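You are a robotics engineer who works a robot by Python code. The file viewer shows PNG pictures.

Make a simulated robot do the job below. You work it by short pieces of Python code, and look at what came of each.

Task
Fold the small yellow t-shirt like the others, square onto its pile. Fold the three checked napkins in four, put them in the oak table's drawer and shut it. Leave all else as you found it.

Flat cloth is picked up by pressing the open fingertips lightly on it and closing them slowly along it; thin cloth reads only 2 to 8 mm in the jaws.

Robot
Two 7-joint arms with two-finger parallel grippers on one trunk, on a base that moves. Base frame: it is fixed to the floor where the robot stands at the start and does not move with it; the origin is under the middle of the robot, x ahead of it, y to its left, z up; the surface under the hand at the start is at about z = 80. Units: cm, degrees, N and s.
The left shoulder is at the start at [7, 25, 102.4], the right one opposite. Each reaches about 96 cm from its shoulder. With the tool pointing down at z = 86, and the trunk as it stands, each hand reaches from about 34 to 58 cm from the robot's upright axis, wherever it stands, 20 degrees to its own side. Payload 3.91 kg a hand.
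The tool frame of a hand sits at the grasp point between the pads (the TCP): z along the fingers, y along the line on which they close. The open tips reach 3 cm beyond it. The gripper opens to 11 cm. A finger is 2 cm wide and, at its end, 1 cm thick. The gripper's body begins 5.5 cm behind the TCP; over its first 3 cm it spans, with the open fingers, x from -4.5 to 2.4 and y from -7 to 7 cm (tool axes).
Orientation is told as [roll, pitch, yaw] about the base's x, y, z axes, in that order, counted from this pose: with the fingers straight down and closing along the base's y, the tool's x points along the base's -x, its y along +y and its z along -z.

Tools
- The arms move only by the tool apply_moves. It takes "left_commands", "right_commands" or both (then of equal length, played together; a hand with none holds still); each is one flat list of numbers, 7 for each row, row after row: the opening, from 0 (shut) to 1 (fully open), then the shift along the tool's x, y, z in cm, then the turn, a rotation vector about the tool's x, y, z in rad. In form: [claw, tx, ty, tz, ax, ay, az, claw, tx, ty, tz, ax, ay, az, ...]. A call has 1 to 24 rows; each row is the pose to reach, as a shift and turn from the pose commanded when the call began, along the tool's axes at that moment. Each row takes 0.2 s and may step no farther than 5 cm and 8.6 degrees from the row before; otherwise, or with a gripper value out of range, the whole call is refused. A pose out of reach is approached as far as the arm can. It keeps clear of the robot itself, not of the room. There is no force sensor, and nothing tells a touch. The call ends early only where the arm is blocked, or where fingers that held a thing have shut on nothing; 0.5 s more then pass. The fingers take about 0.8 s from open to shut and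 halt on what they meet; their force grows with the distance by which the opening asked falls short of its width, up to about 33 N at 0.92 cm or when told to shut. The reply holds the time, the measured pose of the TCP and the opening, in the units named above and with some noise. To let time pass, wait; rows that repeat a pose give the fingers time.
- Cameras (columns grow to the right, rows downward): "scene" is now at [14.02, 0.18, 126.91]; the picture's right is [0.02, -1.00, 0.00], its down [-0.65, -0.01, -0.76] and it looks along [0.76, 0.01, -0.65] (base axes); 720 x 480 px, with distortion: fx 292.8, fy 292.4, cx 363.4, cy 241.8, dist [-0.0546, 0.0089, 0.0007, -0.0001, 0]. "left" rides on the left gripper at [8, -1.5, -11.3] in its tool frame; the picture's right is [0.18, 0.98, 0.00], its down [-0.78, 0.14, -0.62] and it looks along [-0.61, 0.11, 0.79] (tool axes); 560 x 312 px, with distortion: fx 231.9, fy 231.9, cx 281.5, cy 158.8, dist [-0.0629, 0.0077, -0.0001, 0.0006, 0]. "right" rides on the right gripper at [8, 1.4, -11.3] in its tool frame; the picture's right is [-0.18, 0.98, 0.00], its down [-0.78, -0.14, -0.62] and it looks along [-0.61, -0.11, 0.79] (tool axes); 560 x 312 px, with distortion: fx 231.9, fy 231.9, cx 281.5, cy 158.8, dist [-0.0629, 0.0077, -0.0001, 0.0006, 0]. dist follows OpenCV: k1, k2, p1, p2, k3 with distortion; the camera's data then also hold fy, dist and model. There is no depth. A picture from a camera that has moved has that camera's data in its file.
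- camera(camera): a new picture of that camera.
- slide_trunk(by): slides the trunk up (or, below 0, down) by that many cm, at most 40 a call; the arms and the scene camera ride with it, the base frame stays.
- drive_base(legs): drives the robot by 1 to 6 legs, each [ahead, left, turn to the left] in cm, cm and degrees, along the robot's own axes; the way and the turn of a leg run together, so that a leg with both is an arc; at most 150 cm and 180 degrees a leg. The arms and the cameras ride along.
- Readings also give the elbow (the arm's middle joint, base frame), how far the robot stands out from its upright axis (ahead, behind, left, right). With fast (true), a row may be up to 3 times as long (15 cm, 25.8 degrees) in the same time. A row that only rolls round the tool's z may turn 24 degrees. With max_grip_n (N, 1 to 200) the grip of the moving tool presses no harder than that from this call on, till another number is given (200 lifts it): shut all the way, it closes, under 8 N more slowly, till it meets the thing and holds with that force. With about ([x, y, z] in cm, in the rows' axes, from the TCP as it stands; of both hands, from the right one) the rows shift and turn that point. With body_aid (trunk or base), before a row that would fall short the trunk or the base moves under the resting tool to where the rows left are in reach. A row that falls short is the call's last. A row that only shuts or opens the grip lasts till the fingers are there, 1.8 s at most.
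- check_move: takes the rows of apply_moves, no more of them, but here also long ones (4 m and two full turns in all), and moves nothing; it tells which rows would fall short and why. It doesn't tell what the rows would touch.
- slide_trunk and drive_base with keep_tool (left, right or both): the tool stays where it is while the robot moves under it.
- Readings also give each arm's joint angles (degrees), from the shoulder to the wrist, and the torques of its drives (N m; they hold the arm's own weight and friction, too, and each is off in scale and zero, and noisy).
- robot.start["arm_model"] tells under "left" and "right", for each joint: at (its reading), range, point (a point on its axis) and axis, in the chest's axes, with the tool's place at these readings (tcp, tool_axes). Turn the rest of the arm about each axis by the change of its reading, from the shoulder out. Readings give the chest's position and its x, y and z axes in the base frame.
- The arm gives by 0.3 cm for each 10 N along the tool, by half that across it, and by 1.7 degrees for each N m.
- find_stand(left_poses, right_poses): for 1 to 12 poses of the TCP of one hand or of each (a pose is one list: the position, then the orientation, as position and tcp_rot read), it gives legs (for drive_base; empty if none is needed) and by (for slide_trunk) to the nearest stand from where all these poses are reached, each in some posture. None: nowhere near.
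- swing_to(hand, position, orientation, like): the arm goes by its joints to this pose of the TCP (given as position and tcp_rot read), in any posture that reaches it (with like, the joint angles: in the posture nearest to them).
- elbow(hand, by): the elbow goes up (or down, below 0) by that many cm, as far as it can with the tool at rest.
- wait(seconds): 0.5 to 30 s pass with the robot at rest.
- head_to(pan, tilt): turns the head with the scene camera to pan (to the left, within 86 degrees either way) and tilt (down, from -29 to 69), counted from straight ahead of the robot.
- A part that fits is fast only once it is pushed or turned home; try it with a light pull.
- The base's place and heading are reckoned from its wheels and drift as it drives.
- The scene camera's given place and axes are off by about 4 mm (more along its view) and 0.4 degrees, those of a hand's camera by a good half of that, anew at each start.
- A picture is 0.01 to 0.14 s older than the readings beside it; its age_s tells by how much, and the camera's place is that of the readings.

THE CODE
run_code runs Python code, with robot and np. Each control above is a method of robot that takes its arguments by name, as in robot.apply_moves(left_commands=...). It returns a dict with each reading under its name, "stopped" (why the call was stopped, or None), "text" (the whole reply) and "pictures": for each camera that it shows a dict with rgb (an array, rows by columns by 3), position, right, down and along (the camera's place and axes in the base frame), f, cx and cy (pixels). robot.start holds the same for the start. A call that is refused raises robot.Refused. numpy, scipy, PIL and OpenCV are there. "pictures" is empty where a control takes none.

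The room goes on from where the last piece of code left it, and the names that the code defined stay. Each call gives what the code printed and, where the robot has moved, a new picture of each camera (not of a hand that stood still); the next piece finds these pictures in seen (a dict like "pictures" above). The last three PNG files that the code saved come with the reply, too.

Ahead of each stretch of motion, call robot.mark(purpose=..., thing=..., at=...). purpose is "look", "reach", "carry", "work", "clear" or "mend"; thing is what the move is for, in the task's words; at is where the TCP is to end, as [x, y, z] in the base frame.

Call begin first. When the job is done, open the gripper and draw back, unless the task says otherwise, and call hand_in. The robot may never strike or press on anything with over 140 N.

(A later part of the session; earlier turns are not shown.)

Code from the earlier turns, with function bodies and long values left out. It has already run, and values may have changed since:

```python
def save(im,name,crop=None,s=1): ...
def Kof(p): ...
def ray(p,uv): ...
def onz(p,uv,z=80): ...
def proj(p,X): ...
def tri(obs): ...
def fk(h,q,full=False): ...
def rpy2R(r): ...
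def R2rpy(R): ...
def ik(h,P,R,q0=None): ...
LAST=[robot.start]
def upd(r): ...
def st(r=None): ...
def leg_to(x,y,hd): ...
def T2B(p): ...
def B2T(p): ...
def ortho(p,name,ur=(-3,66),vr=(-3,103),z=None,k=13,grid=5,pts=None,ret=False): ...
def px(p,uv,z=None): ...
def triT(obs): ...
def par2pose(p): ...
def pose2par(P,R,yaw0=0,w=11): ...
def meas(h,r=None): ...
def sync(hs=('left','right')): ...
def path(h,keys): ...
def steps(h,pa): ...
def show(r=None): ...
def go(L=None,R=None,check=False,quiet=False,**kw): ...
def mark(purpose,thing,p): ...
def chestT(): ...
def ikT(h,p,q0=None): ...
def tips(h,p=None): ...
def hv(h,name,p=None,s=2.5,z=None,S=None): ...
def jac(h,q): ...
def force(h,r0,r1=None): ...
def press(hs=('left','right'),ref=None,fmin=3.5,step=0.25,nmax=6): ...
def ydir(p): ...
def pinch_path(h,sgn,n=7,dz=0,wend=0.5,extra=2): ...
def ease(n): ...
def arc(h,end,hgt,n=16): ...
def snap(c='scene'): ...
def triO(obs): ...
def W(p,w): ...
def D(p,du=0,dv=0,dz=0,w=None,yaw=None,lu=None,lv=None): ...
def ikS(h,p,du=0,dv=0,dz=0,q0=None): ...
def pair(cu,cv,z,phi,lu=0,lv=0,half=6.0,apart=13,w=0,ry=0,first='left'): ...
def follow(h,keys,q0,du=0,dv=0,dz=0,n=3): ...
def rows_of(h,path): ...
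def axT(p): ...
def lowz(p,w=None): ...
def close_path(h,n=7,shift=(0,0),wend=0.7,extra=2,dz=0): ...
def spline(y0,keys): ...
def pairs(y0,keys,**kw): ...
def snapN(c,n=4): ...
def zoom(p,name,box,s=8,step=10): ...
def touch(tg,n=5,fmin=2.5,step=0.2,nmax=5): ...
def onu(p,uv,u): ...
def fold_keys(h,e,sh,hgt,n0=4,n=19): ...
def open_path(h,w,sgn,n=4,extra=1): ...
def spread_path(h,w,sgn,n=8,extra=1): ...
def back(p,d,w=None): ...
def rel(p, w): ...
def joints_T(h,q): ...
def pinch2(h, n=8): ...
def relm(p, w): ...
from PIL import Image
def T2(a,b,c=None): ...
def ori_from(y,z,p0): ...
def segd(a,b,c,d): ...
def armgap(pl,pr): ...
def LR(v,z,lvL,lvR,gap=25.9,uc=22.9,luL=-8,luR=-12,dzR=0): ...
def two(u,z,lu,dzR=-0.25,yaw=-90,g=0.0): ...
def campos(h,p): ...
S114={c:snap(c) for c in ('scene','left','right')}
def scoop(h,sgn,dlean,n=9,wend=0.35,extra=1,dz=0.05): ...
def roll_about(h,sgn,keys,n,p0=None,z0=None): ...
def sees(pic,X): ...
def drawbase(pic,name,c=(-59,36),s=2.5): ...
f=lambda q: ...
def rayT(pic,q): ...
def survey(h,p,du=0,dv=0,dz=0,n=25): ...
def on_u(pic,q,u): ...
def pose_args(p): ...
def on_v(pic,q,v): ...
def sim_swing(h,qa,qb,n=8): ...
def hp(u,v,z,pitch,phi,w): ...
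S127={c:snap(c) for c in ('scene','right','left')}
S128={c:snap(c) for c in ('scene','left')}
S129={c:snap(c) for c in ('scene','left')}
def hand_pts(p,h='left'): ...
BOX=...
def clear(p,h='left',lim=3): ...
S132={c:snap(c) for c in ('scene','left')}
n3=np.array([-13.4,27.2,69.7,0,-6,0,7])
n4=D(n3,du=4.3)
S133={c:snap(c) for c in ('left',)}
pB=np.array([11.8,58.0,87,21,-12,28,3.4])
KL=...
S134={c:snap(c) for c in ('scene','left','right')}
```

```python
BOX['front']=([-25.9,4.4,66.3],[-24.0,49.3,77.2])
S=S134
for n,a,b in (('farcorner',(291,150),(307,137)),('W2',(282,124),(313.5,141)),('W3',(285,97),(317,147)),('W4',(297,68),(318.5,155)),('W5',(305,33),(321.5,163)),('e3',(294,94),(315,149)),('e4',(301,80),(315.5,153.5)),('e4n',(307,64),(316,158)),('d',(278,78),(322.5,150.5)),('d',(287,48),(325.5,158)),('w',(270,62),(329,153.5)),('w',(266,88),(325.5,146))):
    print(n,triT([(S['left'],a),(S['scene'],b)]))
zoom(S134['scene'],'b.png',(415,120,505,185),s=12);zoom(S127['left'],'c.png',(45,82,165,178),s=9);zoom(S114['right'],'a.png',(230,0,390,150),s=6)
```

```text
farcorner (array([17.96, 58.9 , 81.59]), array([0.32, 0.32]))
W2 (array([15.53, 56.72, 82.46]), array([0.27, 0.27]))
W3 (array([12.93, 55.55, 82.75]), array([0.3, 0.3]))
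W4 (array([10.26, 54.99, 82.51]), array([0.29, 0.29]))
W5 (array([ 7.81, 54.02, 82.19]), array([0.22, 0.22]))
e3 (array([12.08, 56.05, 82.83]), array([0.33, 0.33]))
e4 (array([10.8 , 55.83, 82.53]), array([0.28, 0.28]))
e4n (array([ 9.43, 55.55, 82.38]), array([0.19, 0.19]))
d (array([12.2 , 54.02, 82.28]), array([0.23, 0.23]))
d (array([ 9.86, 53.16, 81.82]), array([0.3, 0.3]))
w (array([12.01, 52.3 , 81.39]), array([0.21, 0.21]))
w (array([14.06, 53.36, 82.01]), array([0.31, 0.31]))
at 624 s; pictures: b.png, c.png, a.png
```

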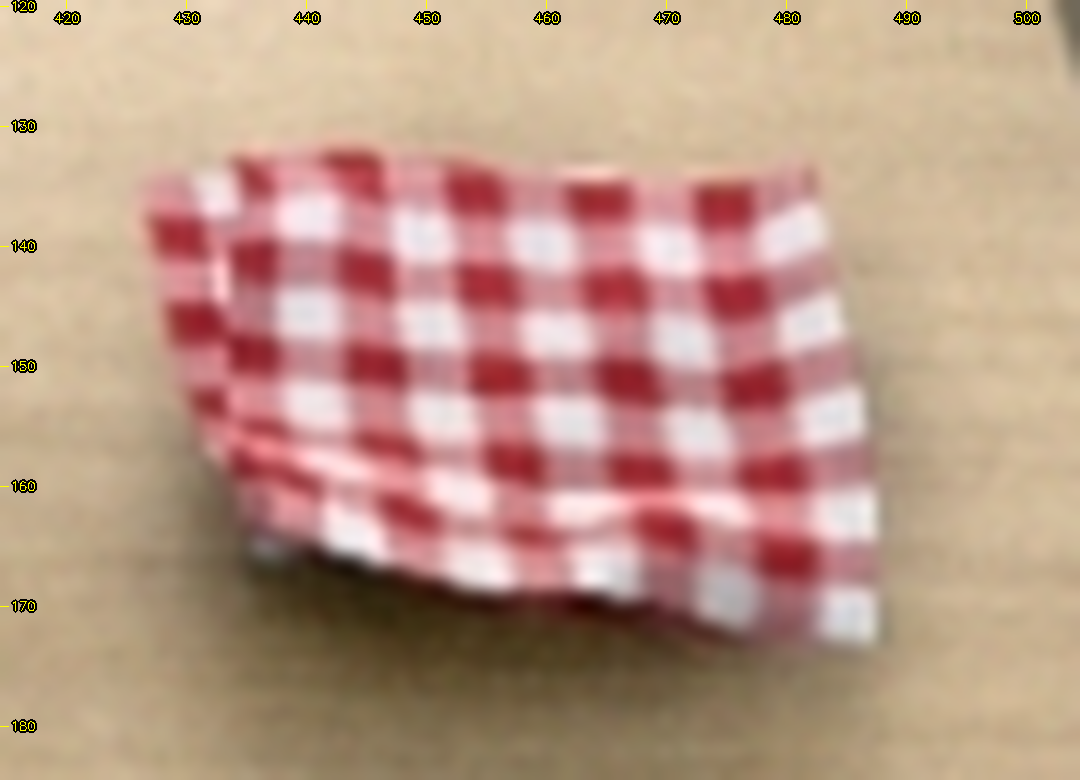

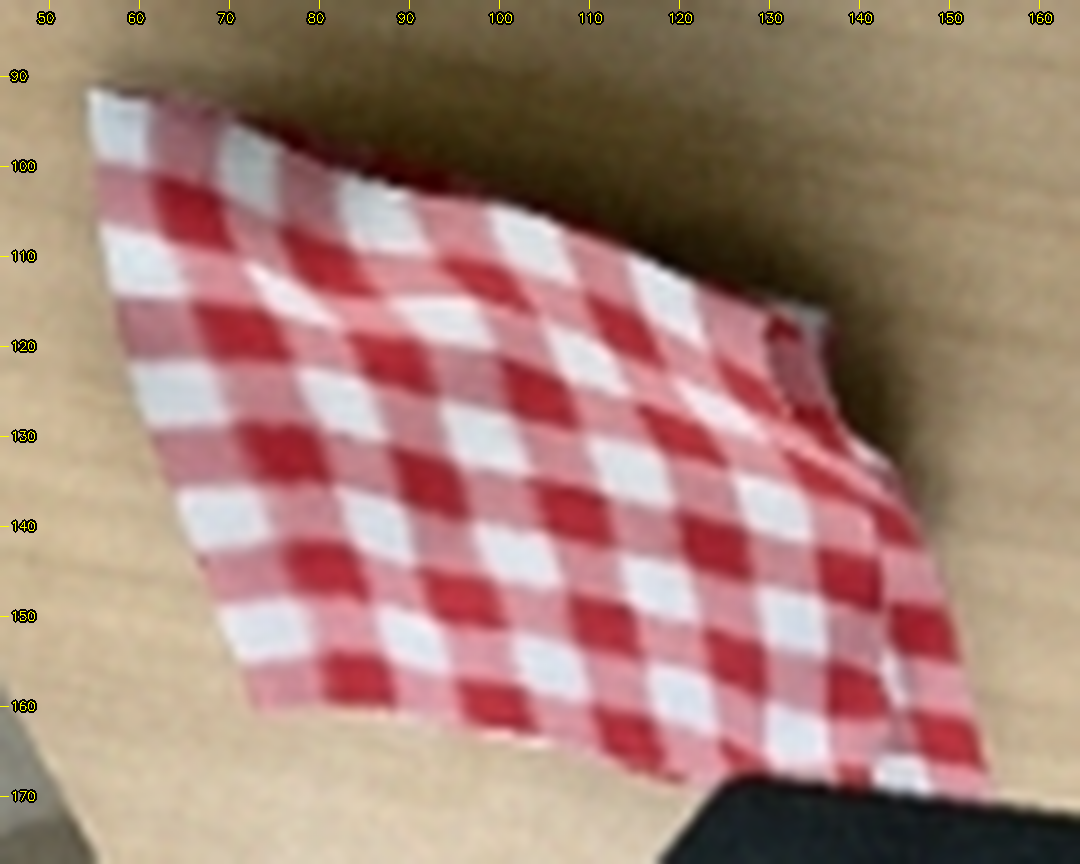

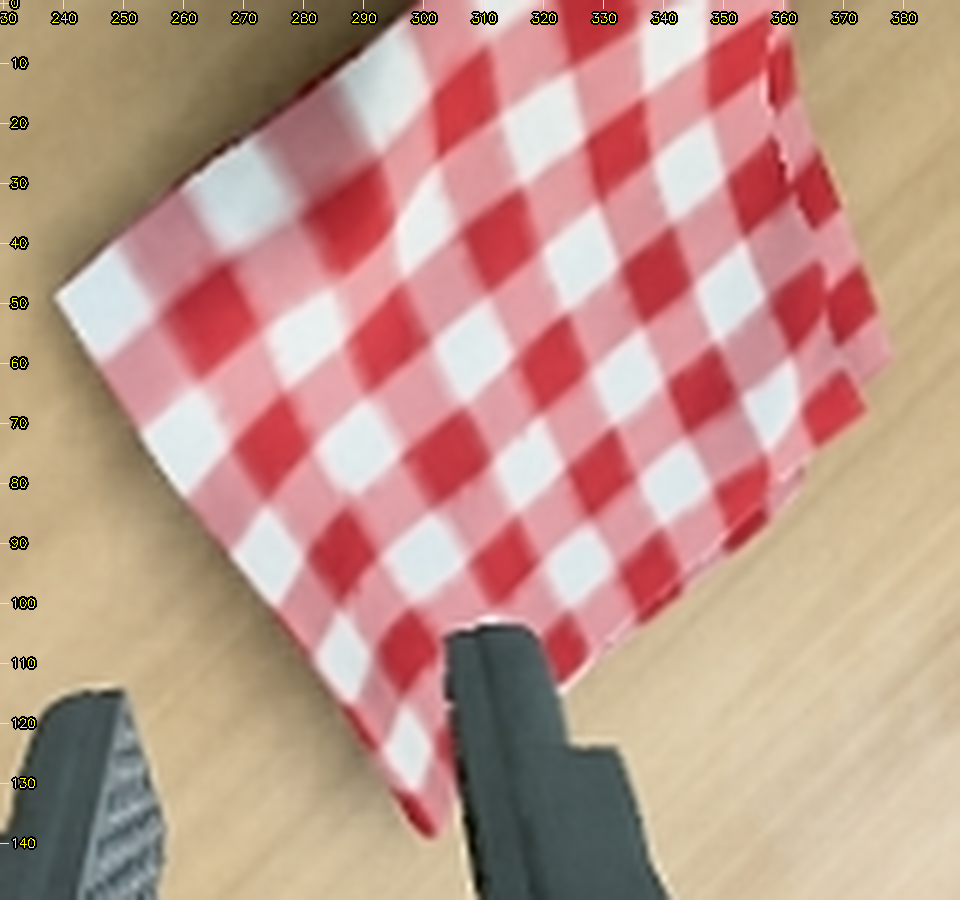

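```python
for n,a,b,c in (('W1',(294,160),(58,95),(485,171)),('W2',(294,138),(60,110),(485,162.5)),('W3',(293,114),(64,125),(483.5,154)),('W4',(291,87),(69,138),(482,146.5)),('W5',(290,58),(74,151),(480,138.5)),('d',(285,125),(71,118),(479,158.5)),('d',(285,100),(76,132),(477.5,151.5)),('w',(275,110),(82,126),(472.5,155.5)),('d4',(265,98),(92,135),(467,151))):
    print(n,triT([(S127['right'],a),(S127['left'],b)]),triT([(S127['right'],a),(S134['scene'],c)])[0])
print([px(S127['right'],q,82.) for q in ((297,100),(298,125))])
```

```text
W1 (array([ 7.11,  9.45, 80.69]), array([0.24, 0.24])) [ 7.15  9.49 80.84]
W2 (array([ 9.89,  9.02, 80.97]), array([0.18, 0.18])) [ 9.97  9.05 81.14]
W3 (array([12.73,  8.82, 81.21]), array([0.25, 0.25])) [12.8   8.92 81.36]
W4 (array([15.52,  8.8 , 81.26]), array([0.22, 0.22])) [15.6   8.85 81.46]
W5 (array([18.41,  8.73, 81.3 ]), array([0.33, 0.33])) [18.5   8.81 81.55]
d (array([11.28, 10.34, 80.73]), array([0.22, 0.22])) [11.41 10.36 81.01]
d (array([14.18, 10.17, 80.68]), array([0.31, 0.31])) [14.2  10.2  80.86]
w (array([12.85, 11.77, 80.49]), array([0.14, 0.14])) [12.95 11.86 80.61]
d4 (array([14.34, 13.19, 80.51]), array([0.27, 0.27])) [14.4  13.18 80.72]
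[array([14.12,  7.54, 82.  ]), array([11.57,  7.6 , 82.  ])]
at 624 s; pictures: none, as the robot has not moved
```

```python
def at_edge(E,yaw,lu,lv,w,sgn,z0):
    p=np.array([0,0,81,yaw,lu,lv,w],float);p[:2]=np.array(E)-(sgn*axT(p)[:,1]*w/2)[:2];p[2]+=z0-lowz(p);return p
gB=at_edge((12.75,55.5),16,-9.9,34.6,3.4,+1,80.35)
gR=at_edge((13.2,7.3),182,-4,-24,3.0,+1,80.15)
print(gB,clear(gB),gR,clear(gR,'right'))
KL=[(4,back(D(gB,dv=0.6,du=-0.2),3.2)),(9,gB)];KR=[(5,back(D(gR,dv=-0.5),3.0)),(9,gR)]
print([clear(p,lim=1.5) for p in path('left',KL)])
go(KL,KR,check=True)
ref=LAST[0]
mark('reach','blue and red checked napkins',gB)
go(KL,KR);print(force('left',ref),force('right',ref))
S135={c:snap(c) for c in ('scene','left','right')}
zoom(S135['left'],'a.png',(190,10,370,190),s=5);zoom(S135['right'],'b.png',(190,10,370,190),s=5)
```

```text
[13.13 54.18 81.94 16.   -9.9  34.6   3.4 ] {'body-pile': 0.3, 'fing-top': 0.0} [ 13.13   8.67  81.24 182.    -4.   -24.     3.  ] {'fing-top': 0.0}
[{'body-pile': 0.9}, {'body-pile': 0.4}, {'body-pile': 0.0}, {'body-pile': 0.2}, {'body-pile': 0.0}, {'body-pile': 0.1, 'fing-top': 1.3}, {'body-pile': 0.4, 'fing-top': 0.7}, {'body-pile': 0.2, 'fing-top': 0.2}, {'body-pile': 0.3, 'fing-top': 0.0}]
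{'left': array([1. , 2.7]), 'right': array([1.4, 5. ])} every row is in reach
stopped: None t 626.7
l meas [13.11 53.97 81.95 16.24 -9.87 34.62  3.36] cmd [13.13 54.18 81.94 16.   -9.9  34.6   3.4 ] 
   q [74.4, 34.1, -93.3, 74.9, 104.4, -46.6, 46.2] tq [28.03, 0.18, 10.31, 1.44, 0.33, 0.66, 0.13]
r meas [ 13.09   8.64  81.22 182.02  -4.2  -24.     2.91] cmd [ 13.13   8.67  81.24 182.    -4.   -24.     3.  ] 
   q [66.7, 45.3, -77.6, 62.6, -78.1, 68.4, 7.7] tq [32.83, 8.3, 10.84, 2.62, 0.27, -0.4, 0.23]
[ 1.3  -0.15 -0.72] [-0.28 -0.69 -1.41]
at 627 s; pictures: scene, right, left, a.png, b.png
```

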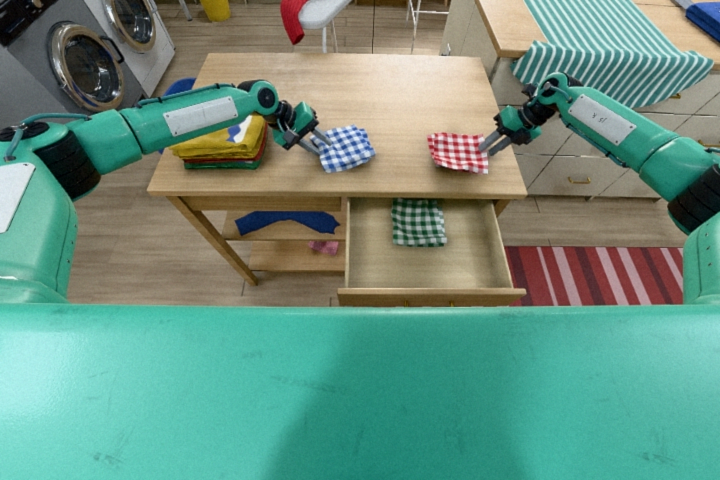

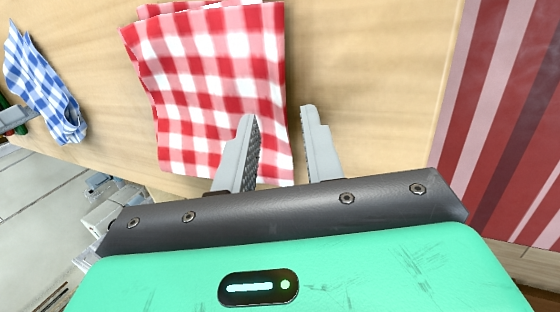

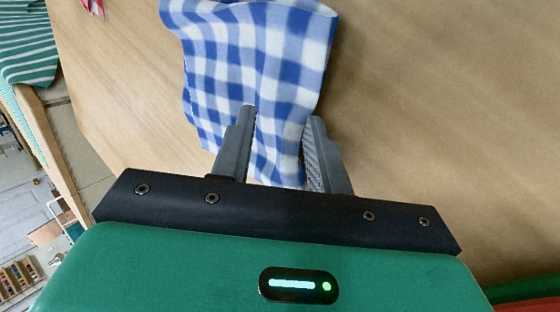

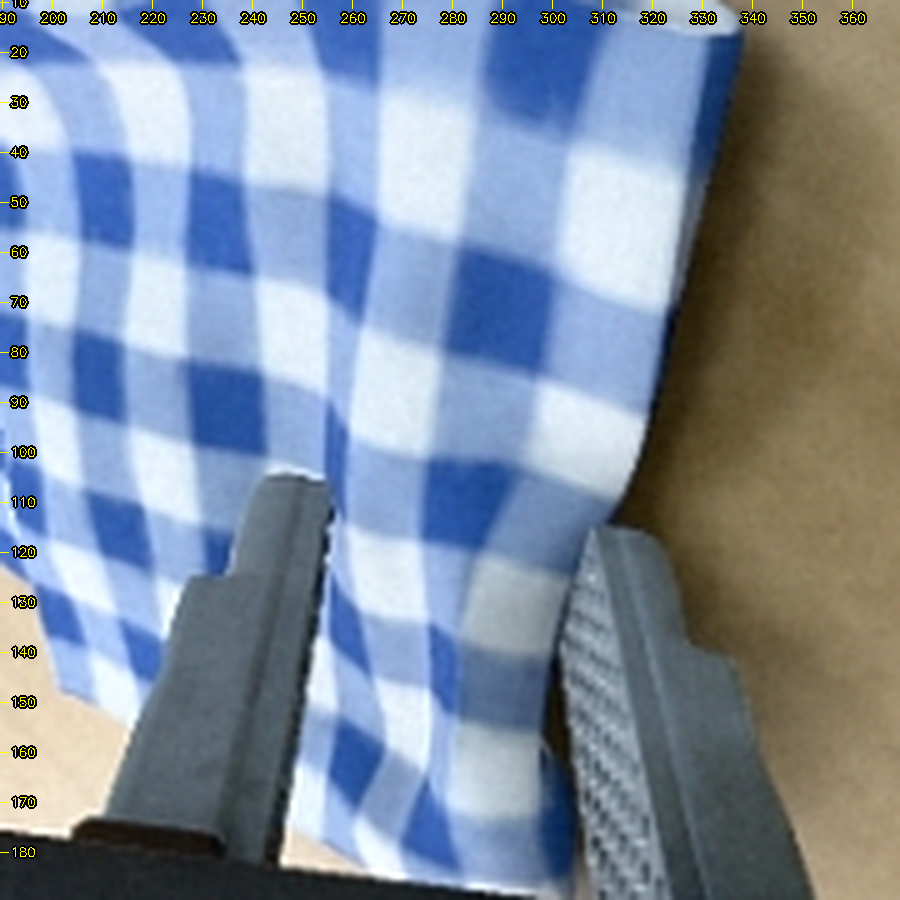

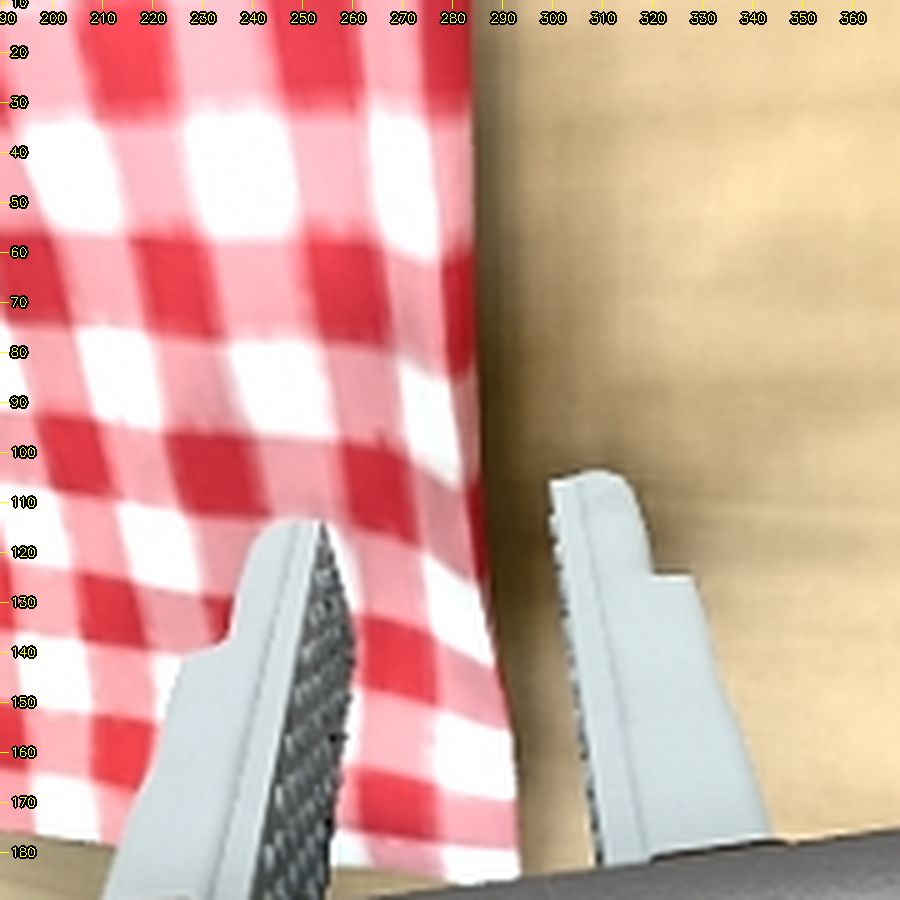

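```python
BOX['pile']=([5,70.2,80],[27,93,88.3])
b1=at_edge((12.2,55.95),16,-9.2,32,3.2,+1,80.3);b2=at_edge((10.7,55.5),16,-9.2,32,3.2,+1,80.25);b3=at_edge((11.05,54.2),16,-9.4,33,3.0,+1,80.22)
r1=at_edge((13.4,8.75),182,-3,-19,2.7,+1,79.98)
KL=[(2,b1),(5,b2),(9,b3)];KR=[(9,r1)]
print([clear(p,lim=1.5).get('body-pile') for p in path('left',KL)])
go(KL,KR);print(force('left',ref),force('right',ref))
S136={c:snap(c) for c in ('scene','left','right')}
zoom(S136['left'],'a.png',(190,10,370,190),s=5);zoom(S136['right'],'b.png',(190,10,370,190),s=5)
A=np.hstack([S_['scene']['rgb'][90:180,160:290] for S_ in (S127,S136)]);Image.fromarray(A).resize((1300,450),Image.BICUBIC).save('c.png')
```

```text
[None, None, None, None, None, None, None, None, None]
stopped: None t 629.0
l meas [11.32 52.84 81.67 15.84 -9.08 32.77  3.07] cmd [11.39 53.01 81.63 16.   -9.4  33.    3.  ] 
   q [75.1, 34.1, -94.9, 78.5, 100.6, -46.5, 51.4] tq [26.79, 0.18, 10.49, 1.34, 0.27, 0.83, 0.03]
r meas [ 13.35   9.95  80.76 181.79  -3.19 -18.68   2.62] cmd [ 13.34  10.03  80.8  182.    -3.   -19.     2.7 ] 
   q [68.7, 43.3, -80.5, 63.6, -82.9, 69.1, 13.1] tq [34.18, 7.17, 10.31, 2.45, 0.31, -0.37, 0.23]
[0.31 0.57 0.57] [-0.61 -1.11 -1.71]
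at 629 s; pictures: scene, right, left, a.png, b.png, c.png
```

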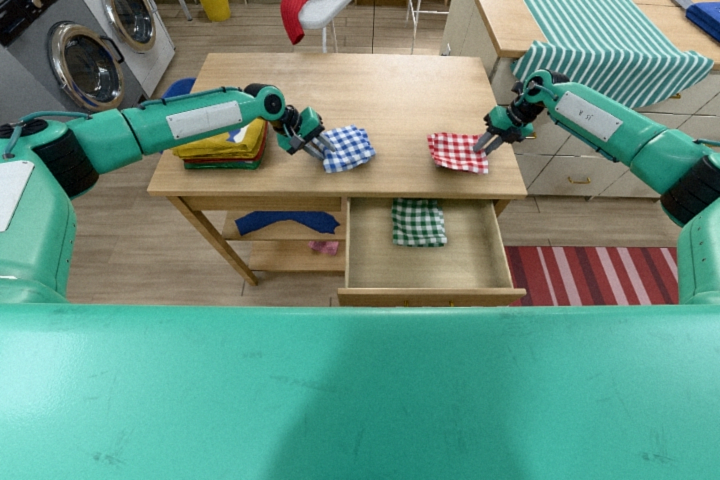

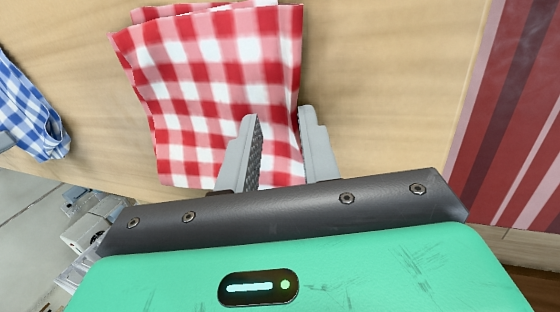

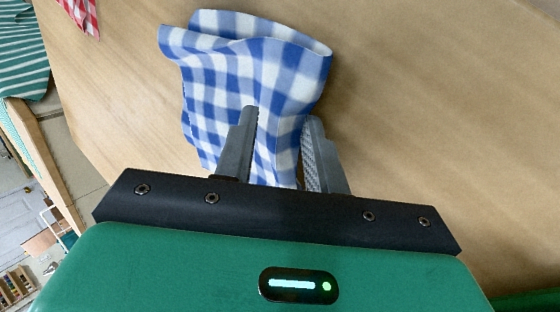

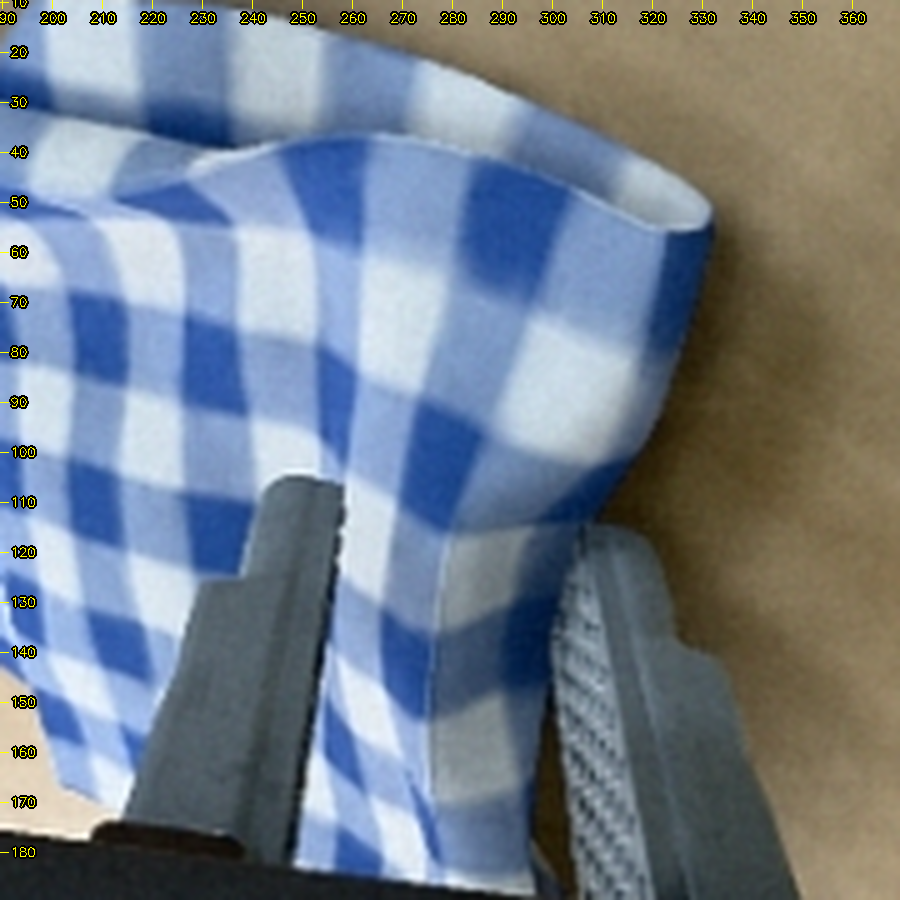

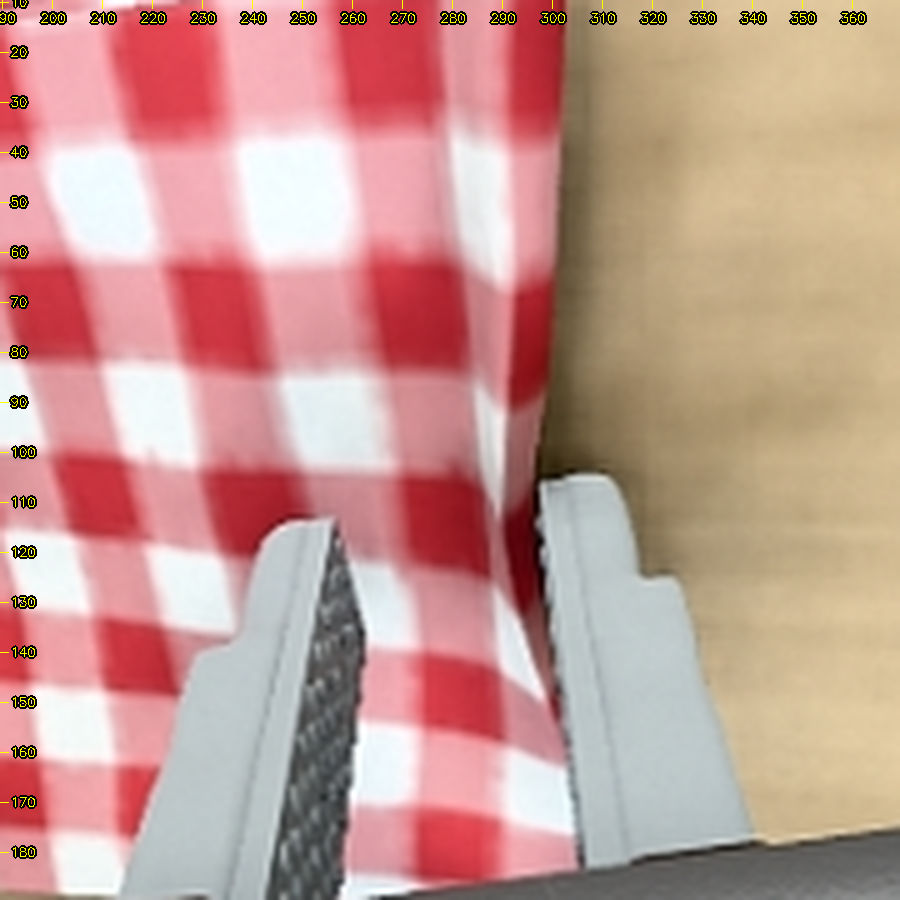

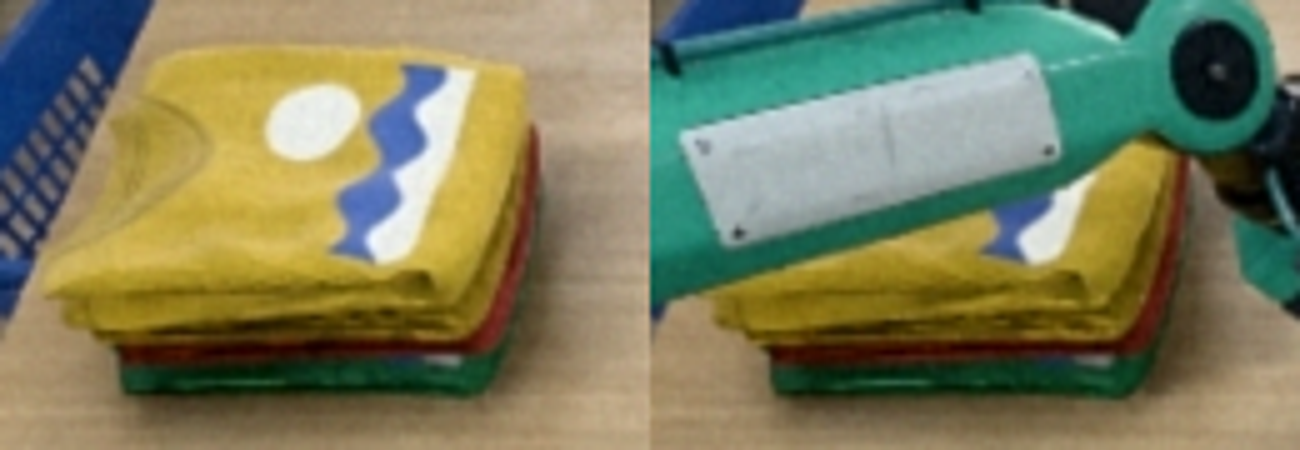

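```python
PL=roll_about('left',+1,[(7,-8.5,29,0,0,0)],8,z0=80.25)
PR=roll_about('right',+1,[(7,-3,-18,0,0,0)],8,z0=80.0)
go(PL,PR)
S137={c:snap(c) for c in ('scene','left','right')}
zoom(S137['left'],'a.png',(190,10,370,190),s=5);zoom(S137['right'],'b.png',(190,10,370,190),s=5)
```

```text
stopped: None t 630.9
l meas [11.01 53.96 80.96 16.08 -8.39 29.11  0.26] cmd [11.08 54.1  80.83 16.   -8.5  29.    0.  ] 
   q [76.1, 34.1, -96.5, 78.8, 98.1, -48.4, 54.0] tq [26.04, -0.33, 10.1, 0.24, 0.12, 0.66, 0.04]
r meas [ 13.32   8.85  80.38 182.05  -3.02 -18.     0.19] cmd [ 13.39   8.93  80.42 182.    -3.   -18.     0.  ] 
   q [68.6, 43.5, -80.7, 62.5, -83.2, 69.4, 11.9] tq [32.85, 6.37, 10.05, 2.33, -0.01, -0.23, 0.33]
at 631 s; pictures: scene, right, left, a.png, b.png
```

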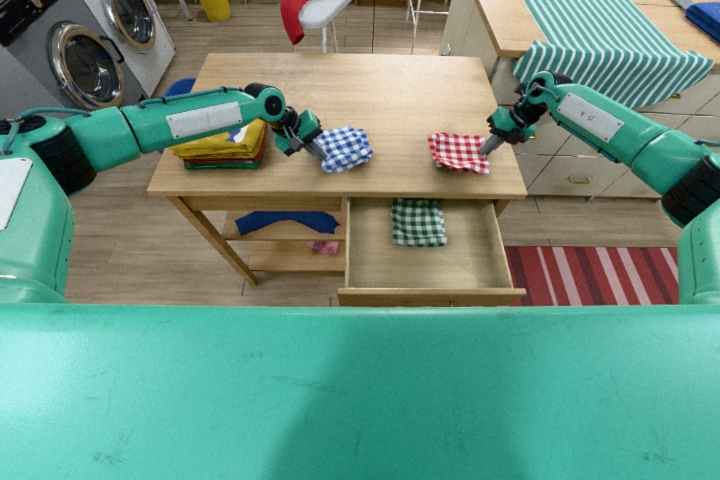

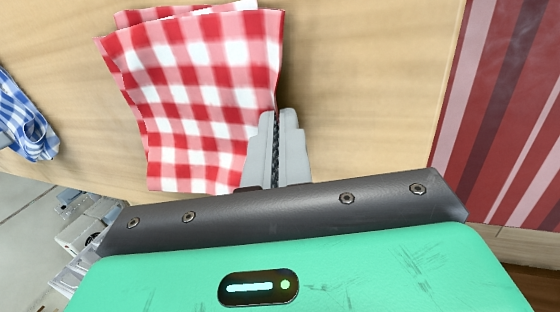

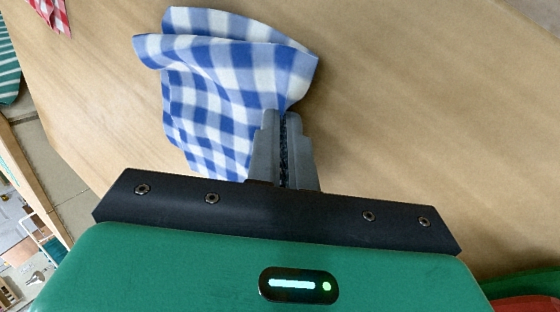

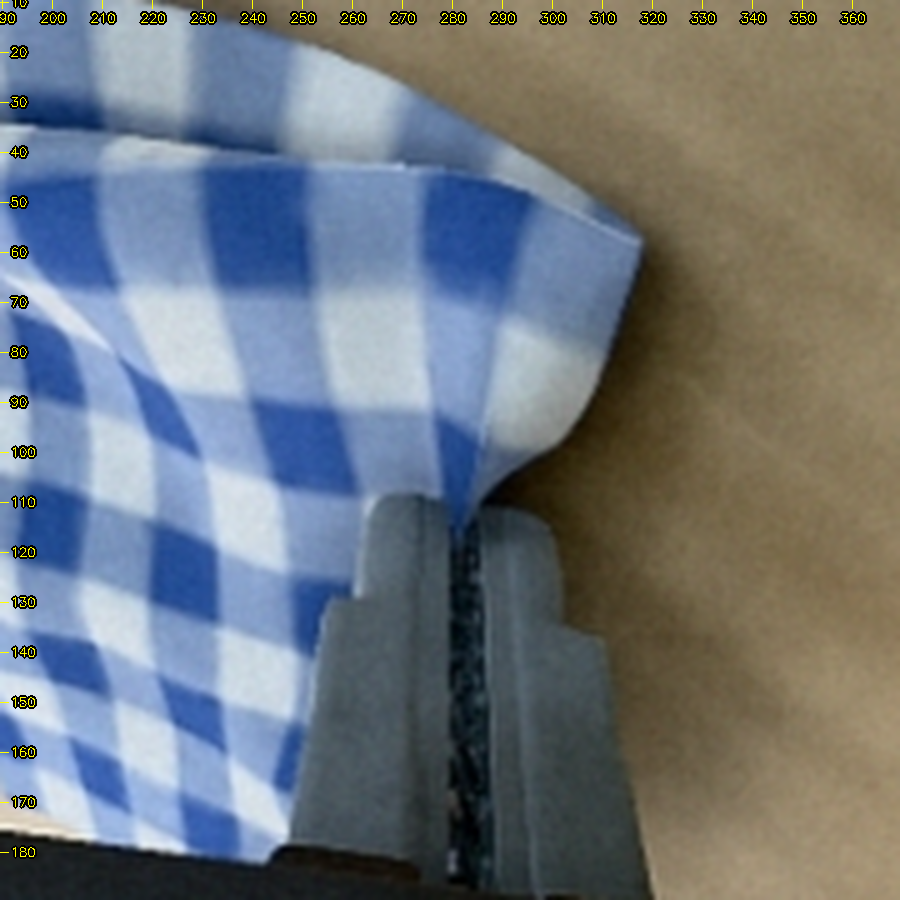

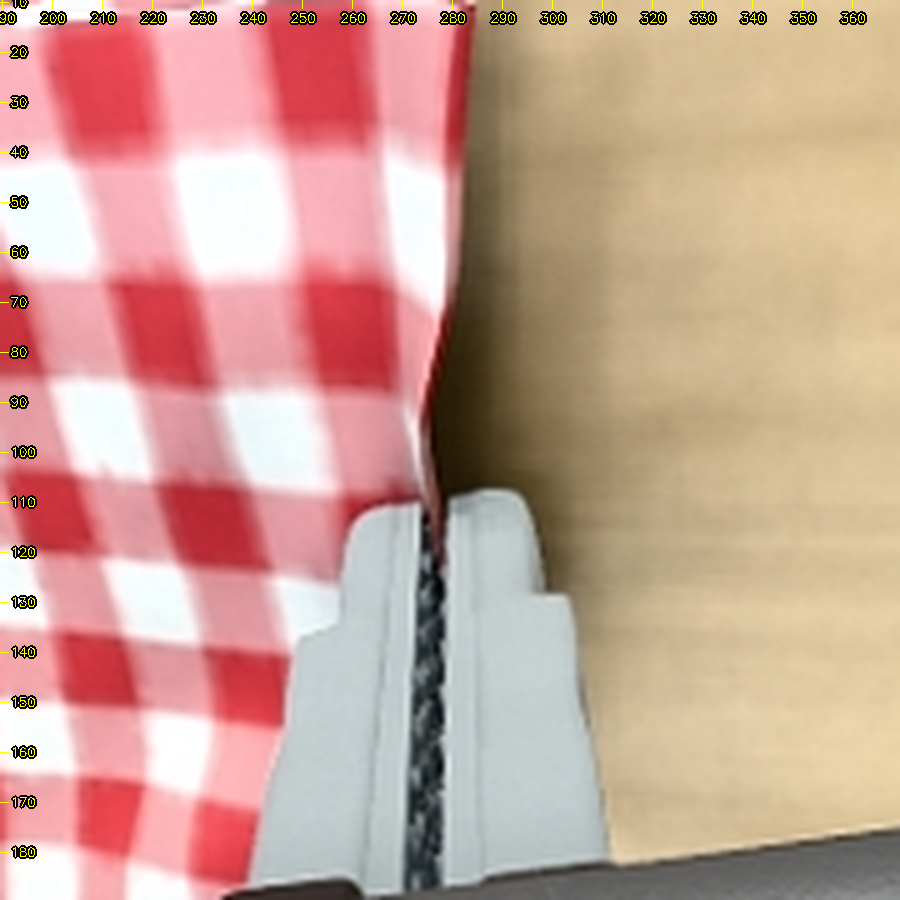

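```python
KL=[(5,[11.5,52,87,14,-7,23,0]),(10,[12,47,93.5,9,-6,14,0]),(15,[8,43,98.5,0,-5,6,0])]
KR=[(6,[13.4,10.7,85,182,-3,-17,0]),(15,[13.5,15,91,181,-3,-12,0])]
go(KL,KR,check=True);print(armgap(np.array(KL[-1][1],float),np.array(KR[-1][1],float))[0])
mark('carry','blue and red checked napkins',KL[-1][1])
go(KL,KR)
S138={c:snap(c) for c in ('scene','left','right')}
zoom(S138['scene'],'a.png',(315,80,515,200),s=7);hv('left','l.png',S=S138);hv('right','r.png',S=S138)
```

```text
{'left': array([2. , 3.2]), 'right': array([1.1, 0.8])} every row is in reach
(np.float64(29.1), 7, 6)
stopped: None t 634.9
l meas [ 7.9  42.85 98.58  0.22 -4.83  6.07  0.22] cmd [ 8.  43.  98.5  0.  -5.   6.   0. ] 
   q [98.2, 15.2, -100.8, 80.0, 97.0, -76.2, 64.0] tq [29.06, -1.02, 10.82, -1.74, -0.07, 0.52, -0.03]
r meas [ 13.47  14.98  90.98 181.12  -2.99 -12.15   0.19] cmd [ 13.5  15.   91.  181.   -3.  -12.    0. ] 
   q [78.7, 42.0, -82.2, 73.2, -88.3, 78.3, 28.5] tq [36.1, 4.09, 11.63, 1.58, 0.15, -0.22, 0.25]
at 635 s; pictures: scene, right, left, a.png, l.png, r.png
```

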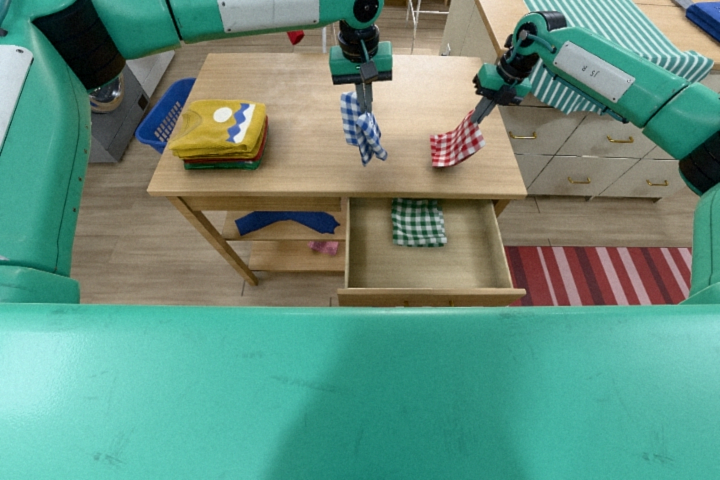

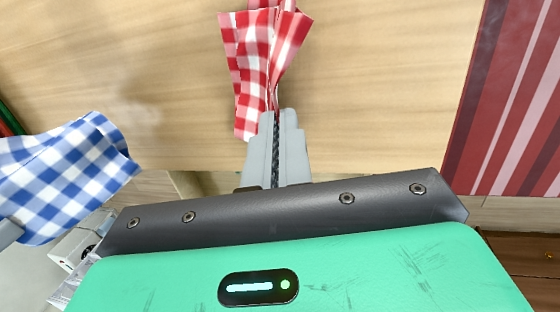

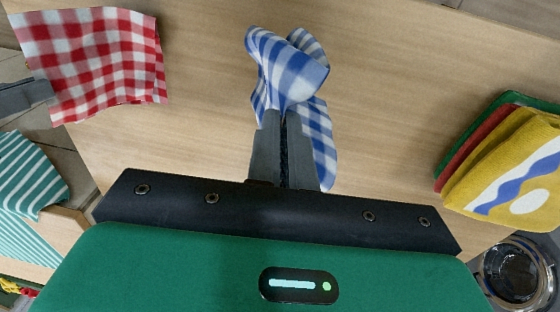

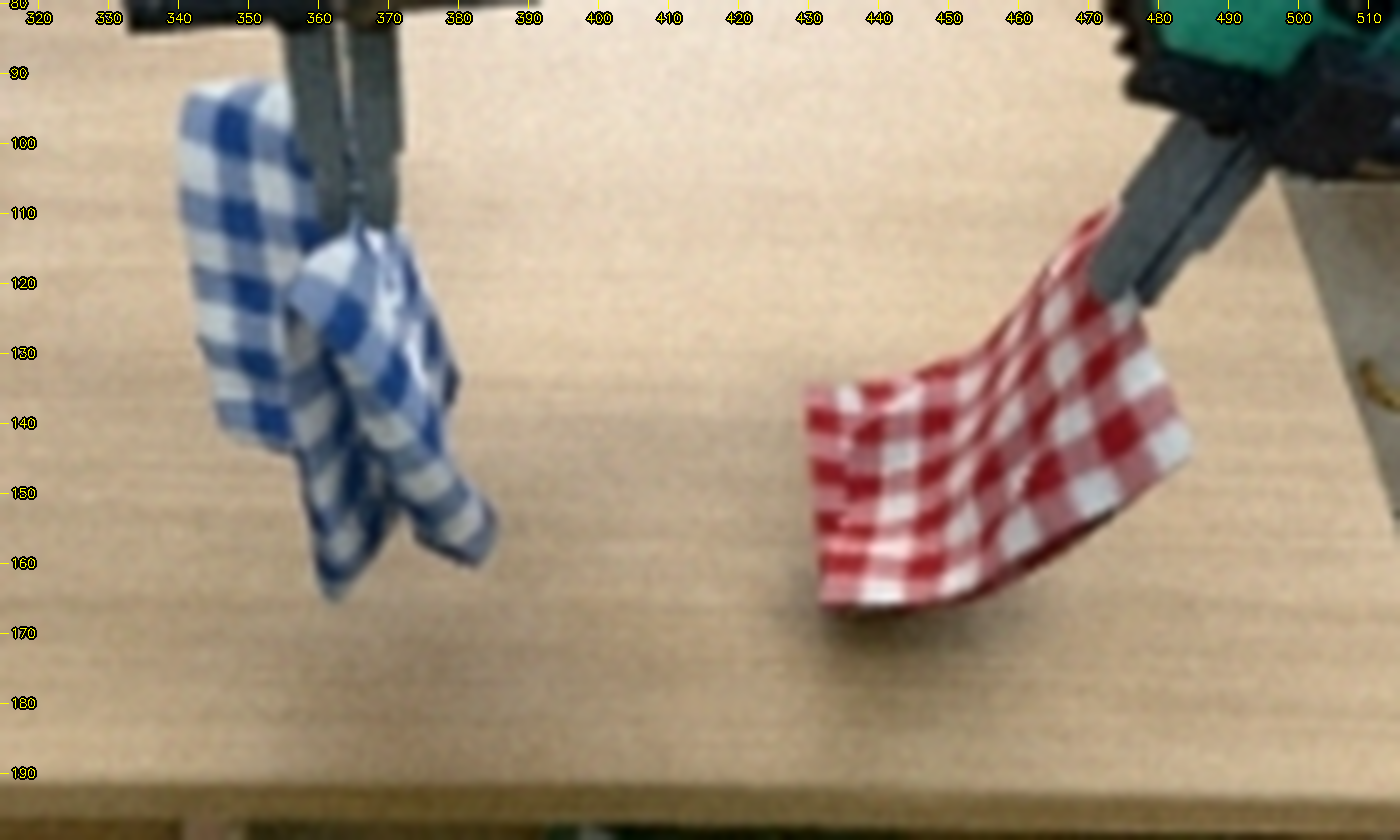

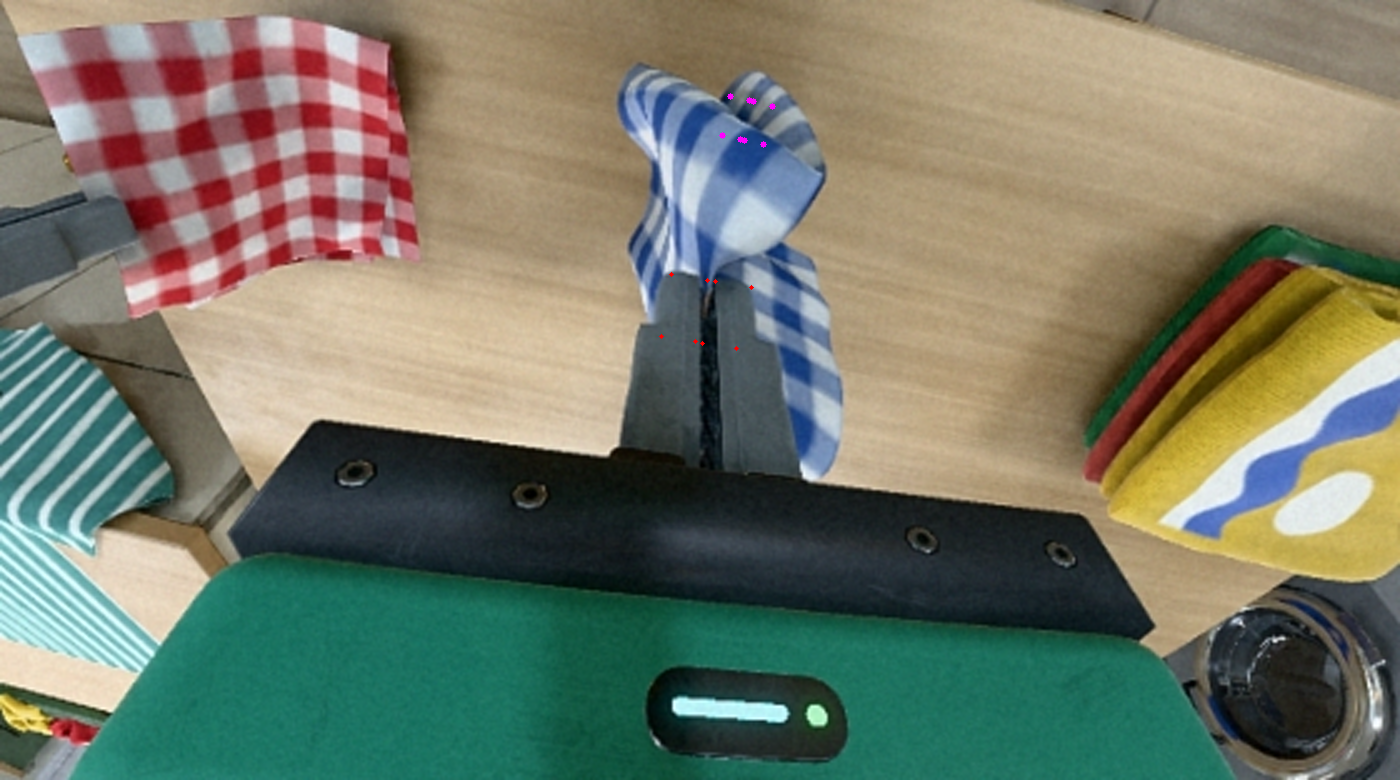

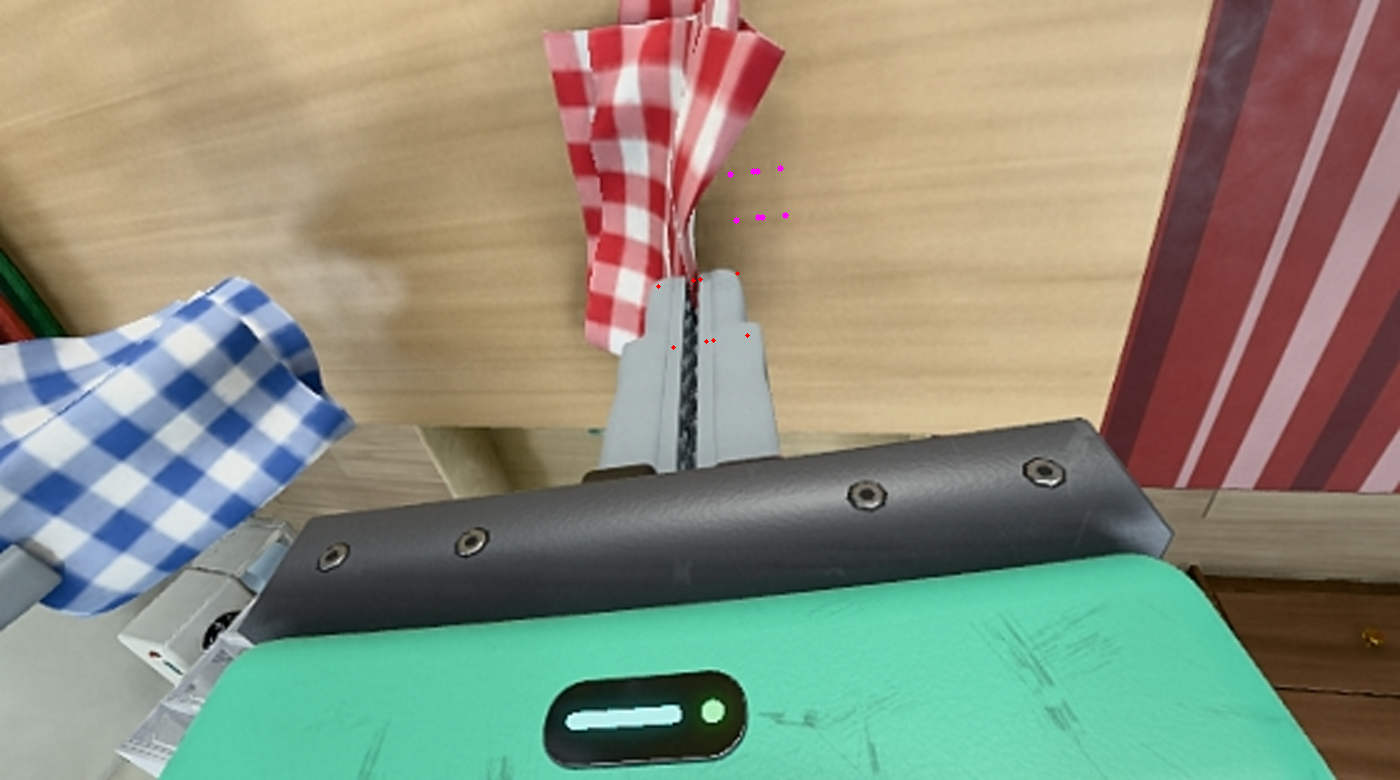

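```python
S=S138
for n,a,b in (('far top',(341,93),(815,478)),('far bottom',(346,141),(790,247)),('near bottom L',(362,165),(757,70)),('near bottom R',(383,160),(640,65)),('near top',(356,120),(825,178)),('mid bottom',(380,134),(630,248))):
    print(n,triT([(S['scene'],a),(S['left'],f(b))]))
zoom(S138['right'],'a.png',(0,100,160,260),s=6);zoom(S138['left'],'b.png',(230,15,360,200),s=5)
```

```text
far top (array([13.95, 48.04, 98.53]), array([0.21, 0.21]))
far bottom (array([11.26, 46.74, 86.81]), array([0.6, 0.6]))
near bottom L (array([ 4.29, 43.01, 85.77]), array([0.18, 0.18]))
near bottom R (array([ 4.77, 38.16, 87.08]), array([0.1, 0.1]))
near top (array([  2.85,  44.63, 100.47]), array([0.01, 0.01]))
mid bottom (array([11.96, 38.82, 88.77]), array([0.11, 0.11]))
at 635 s; pictures: a.png, b.png
```

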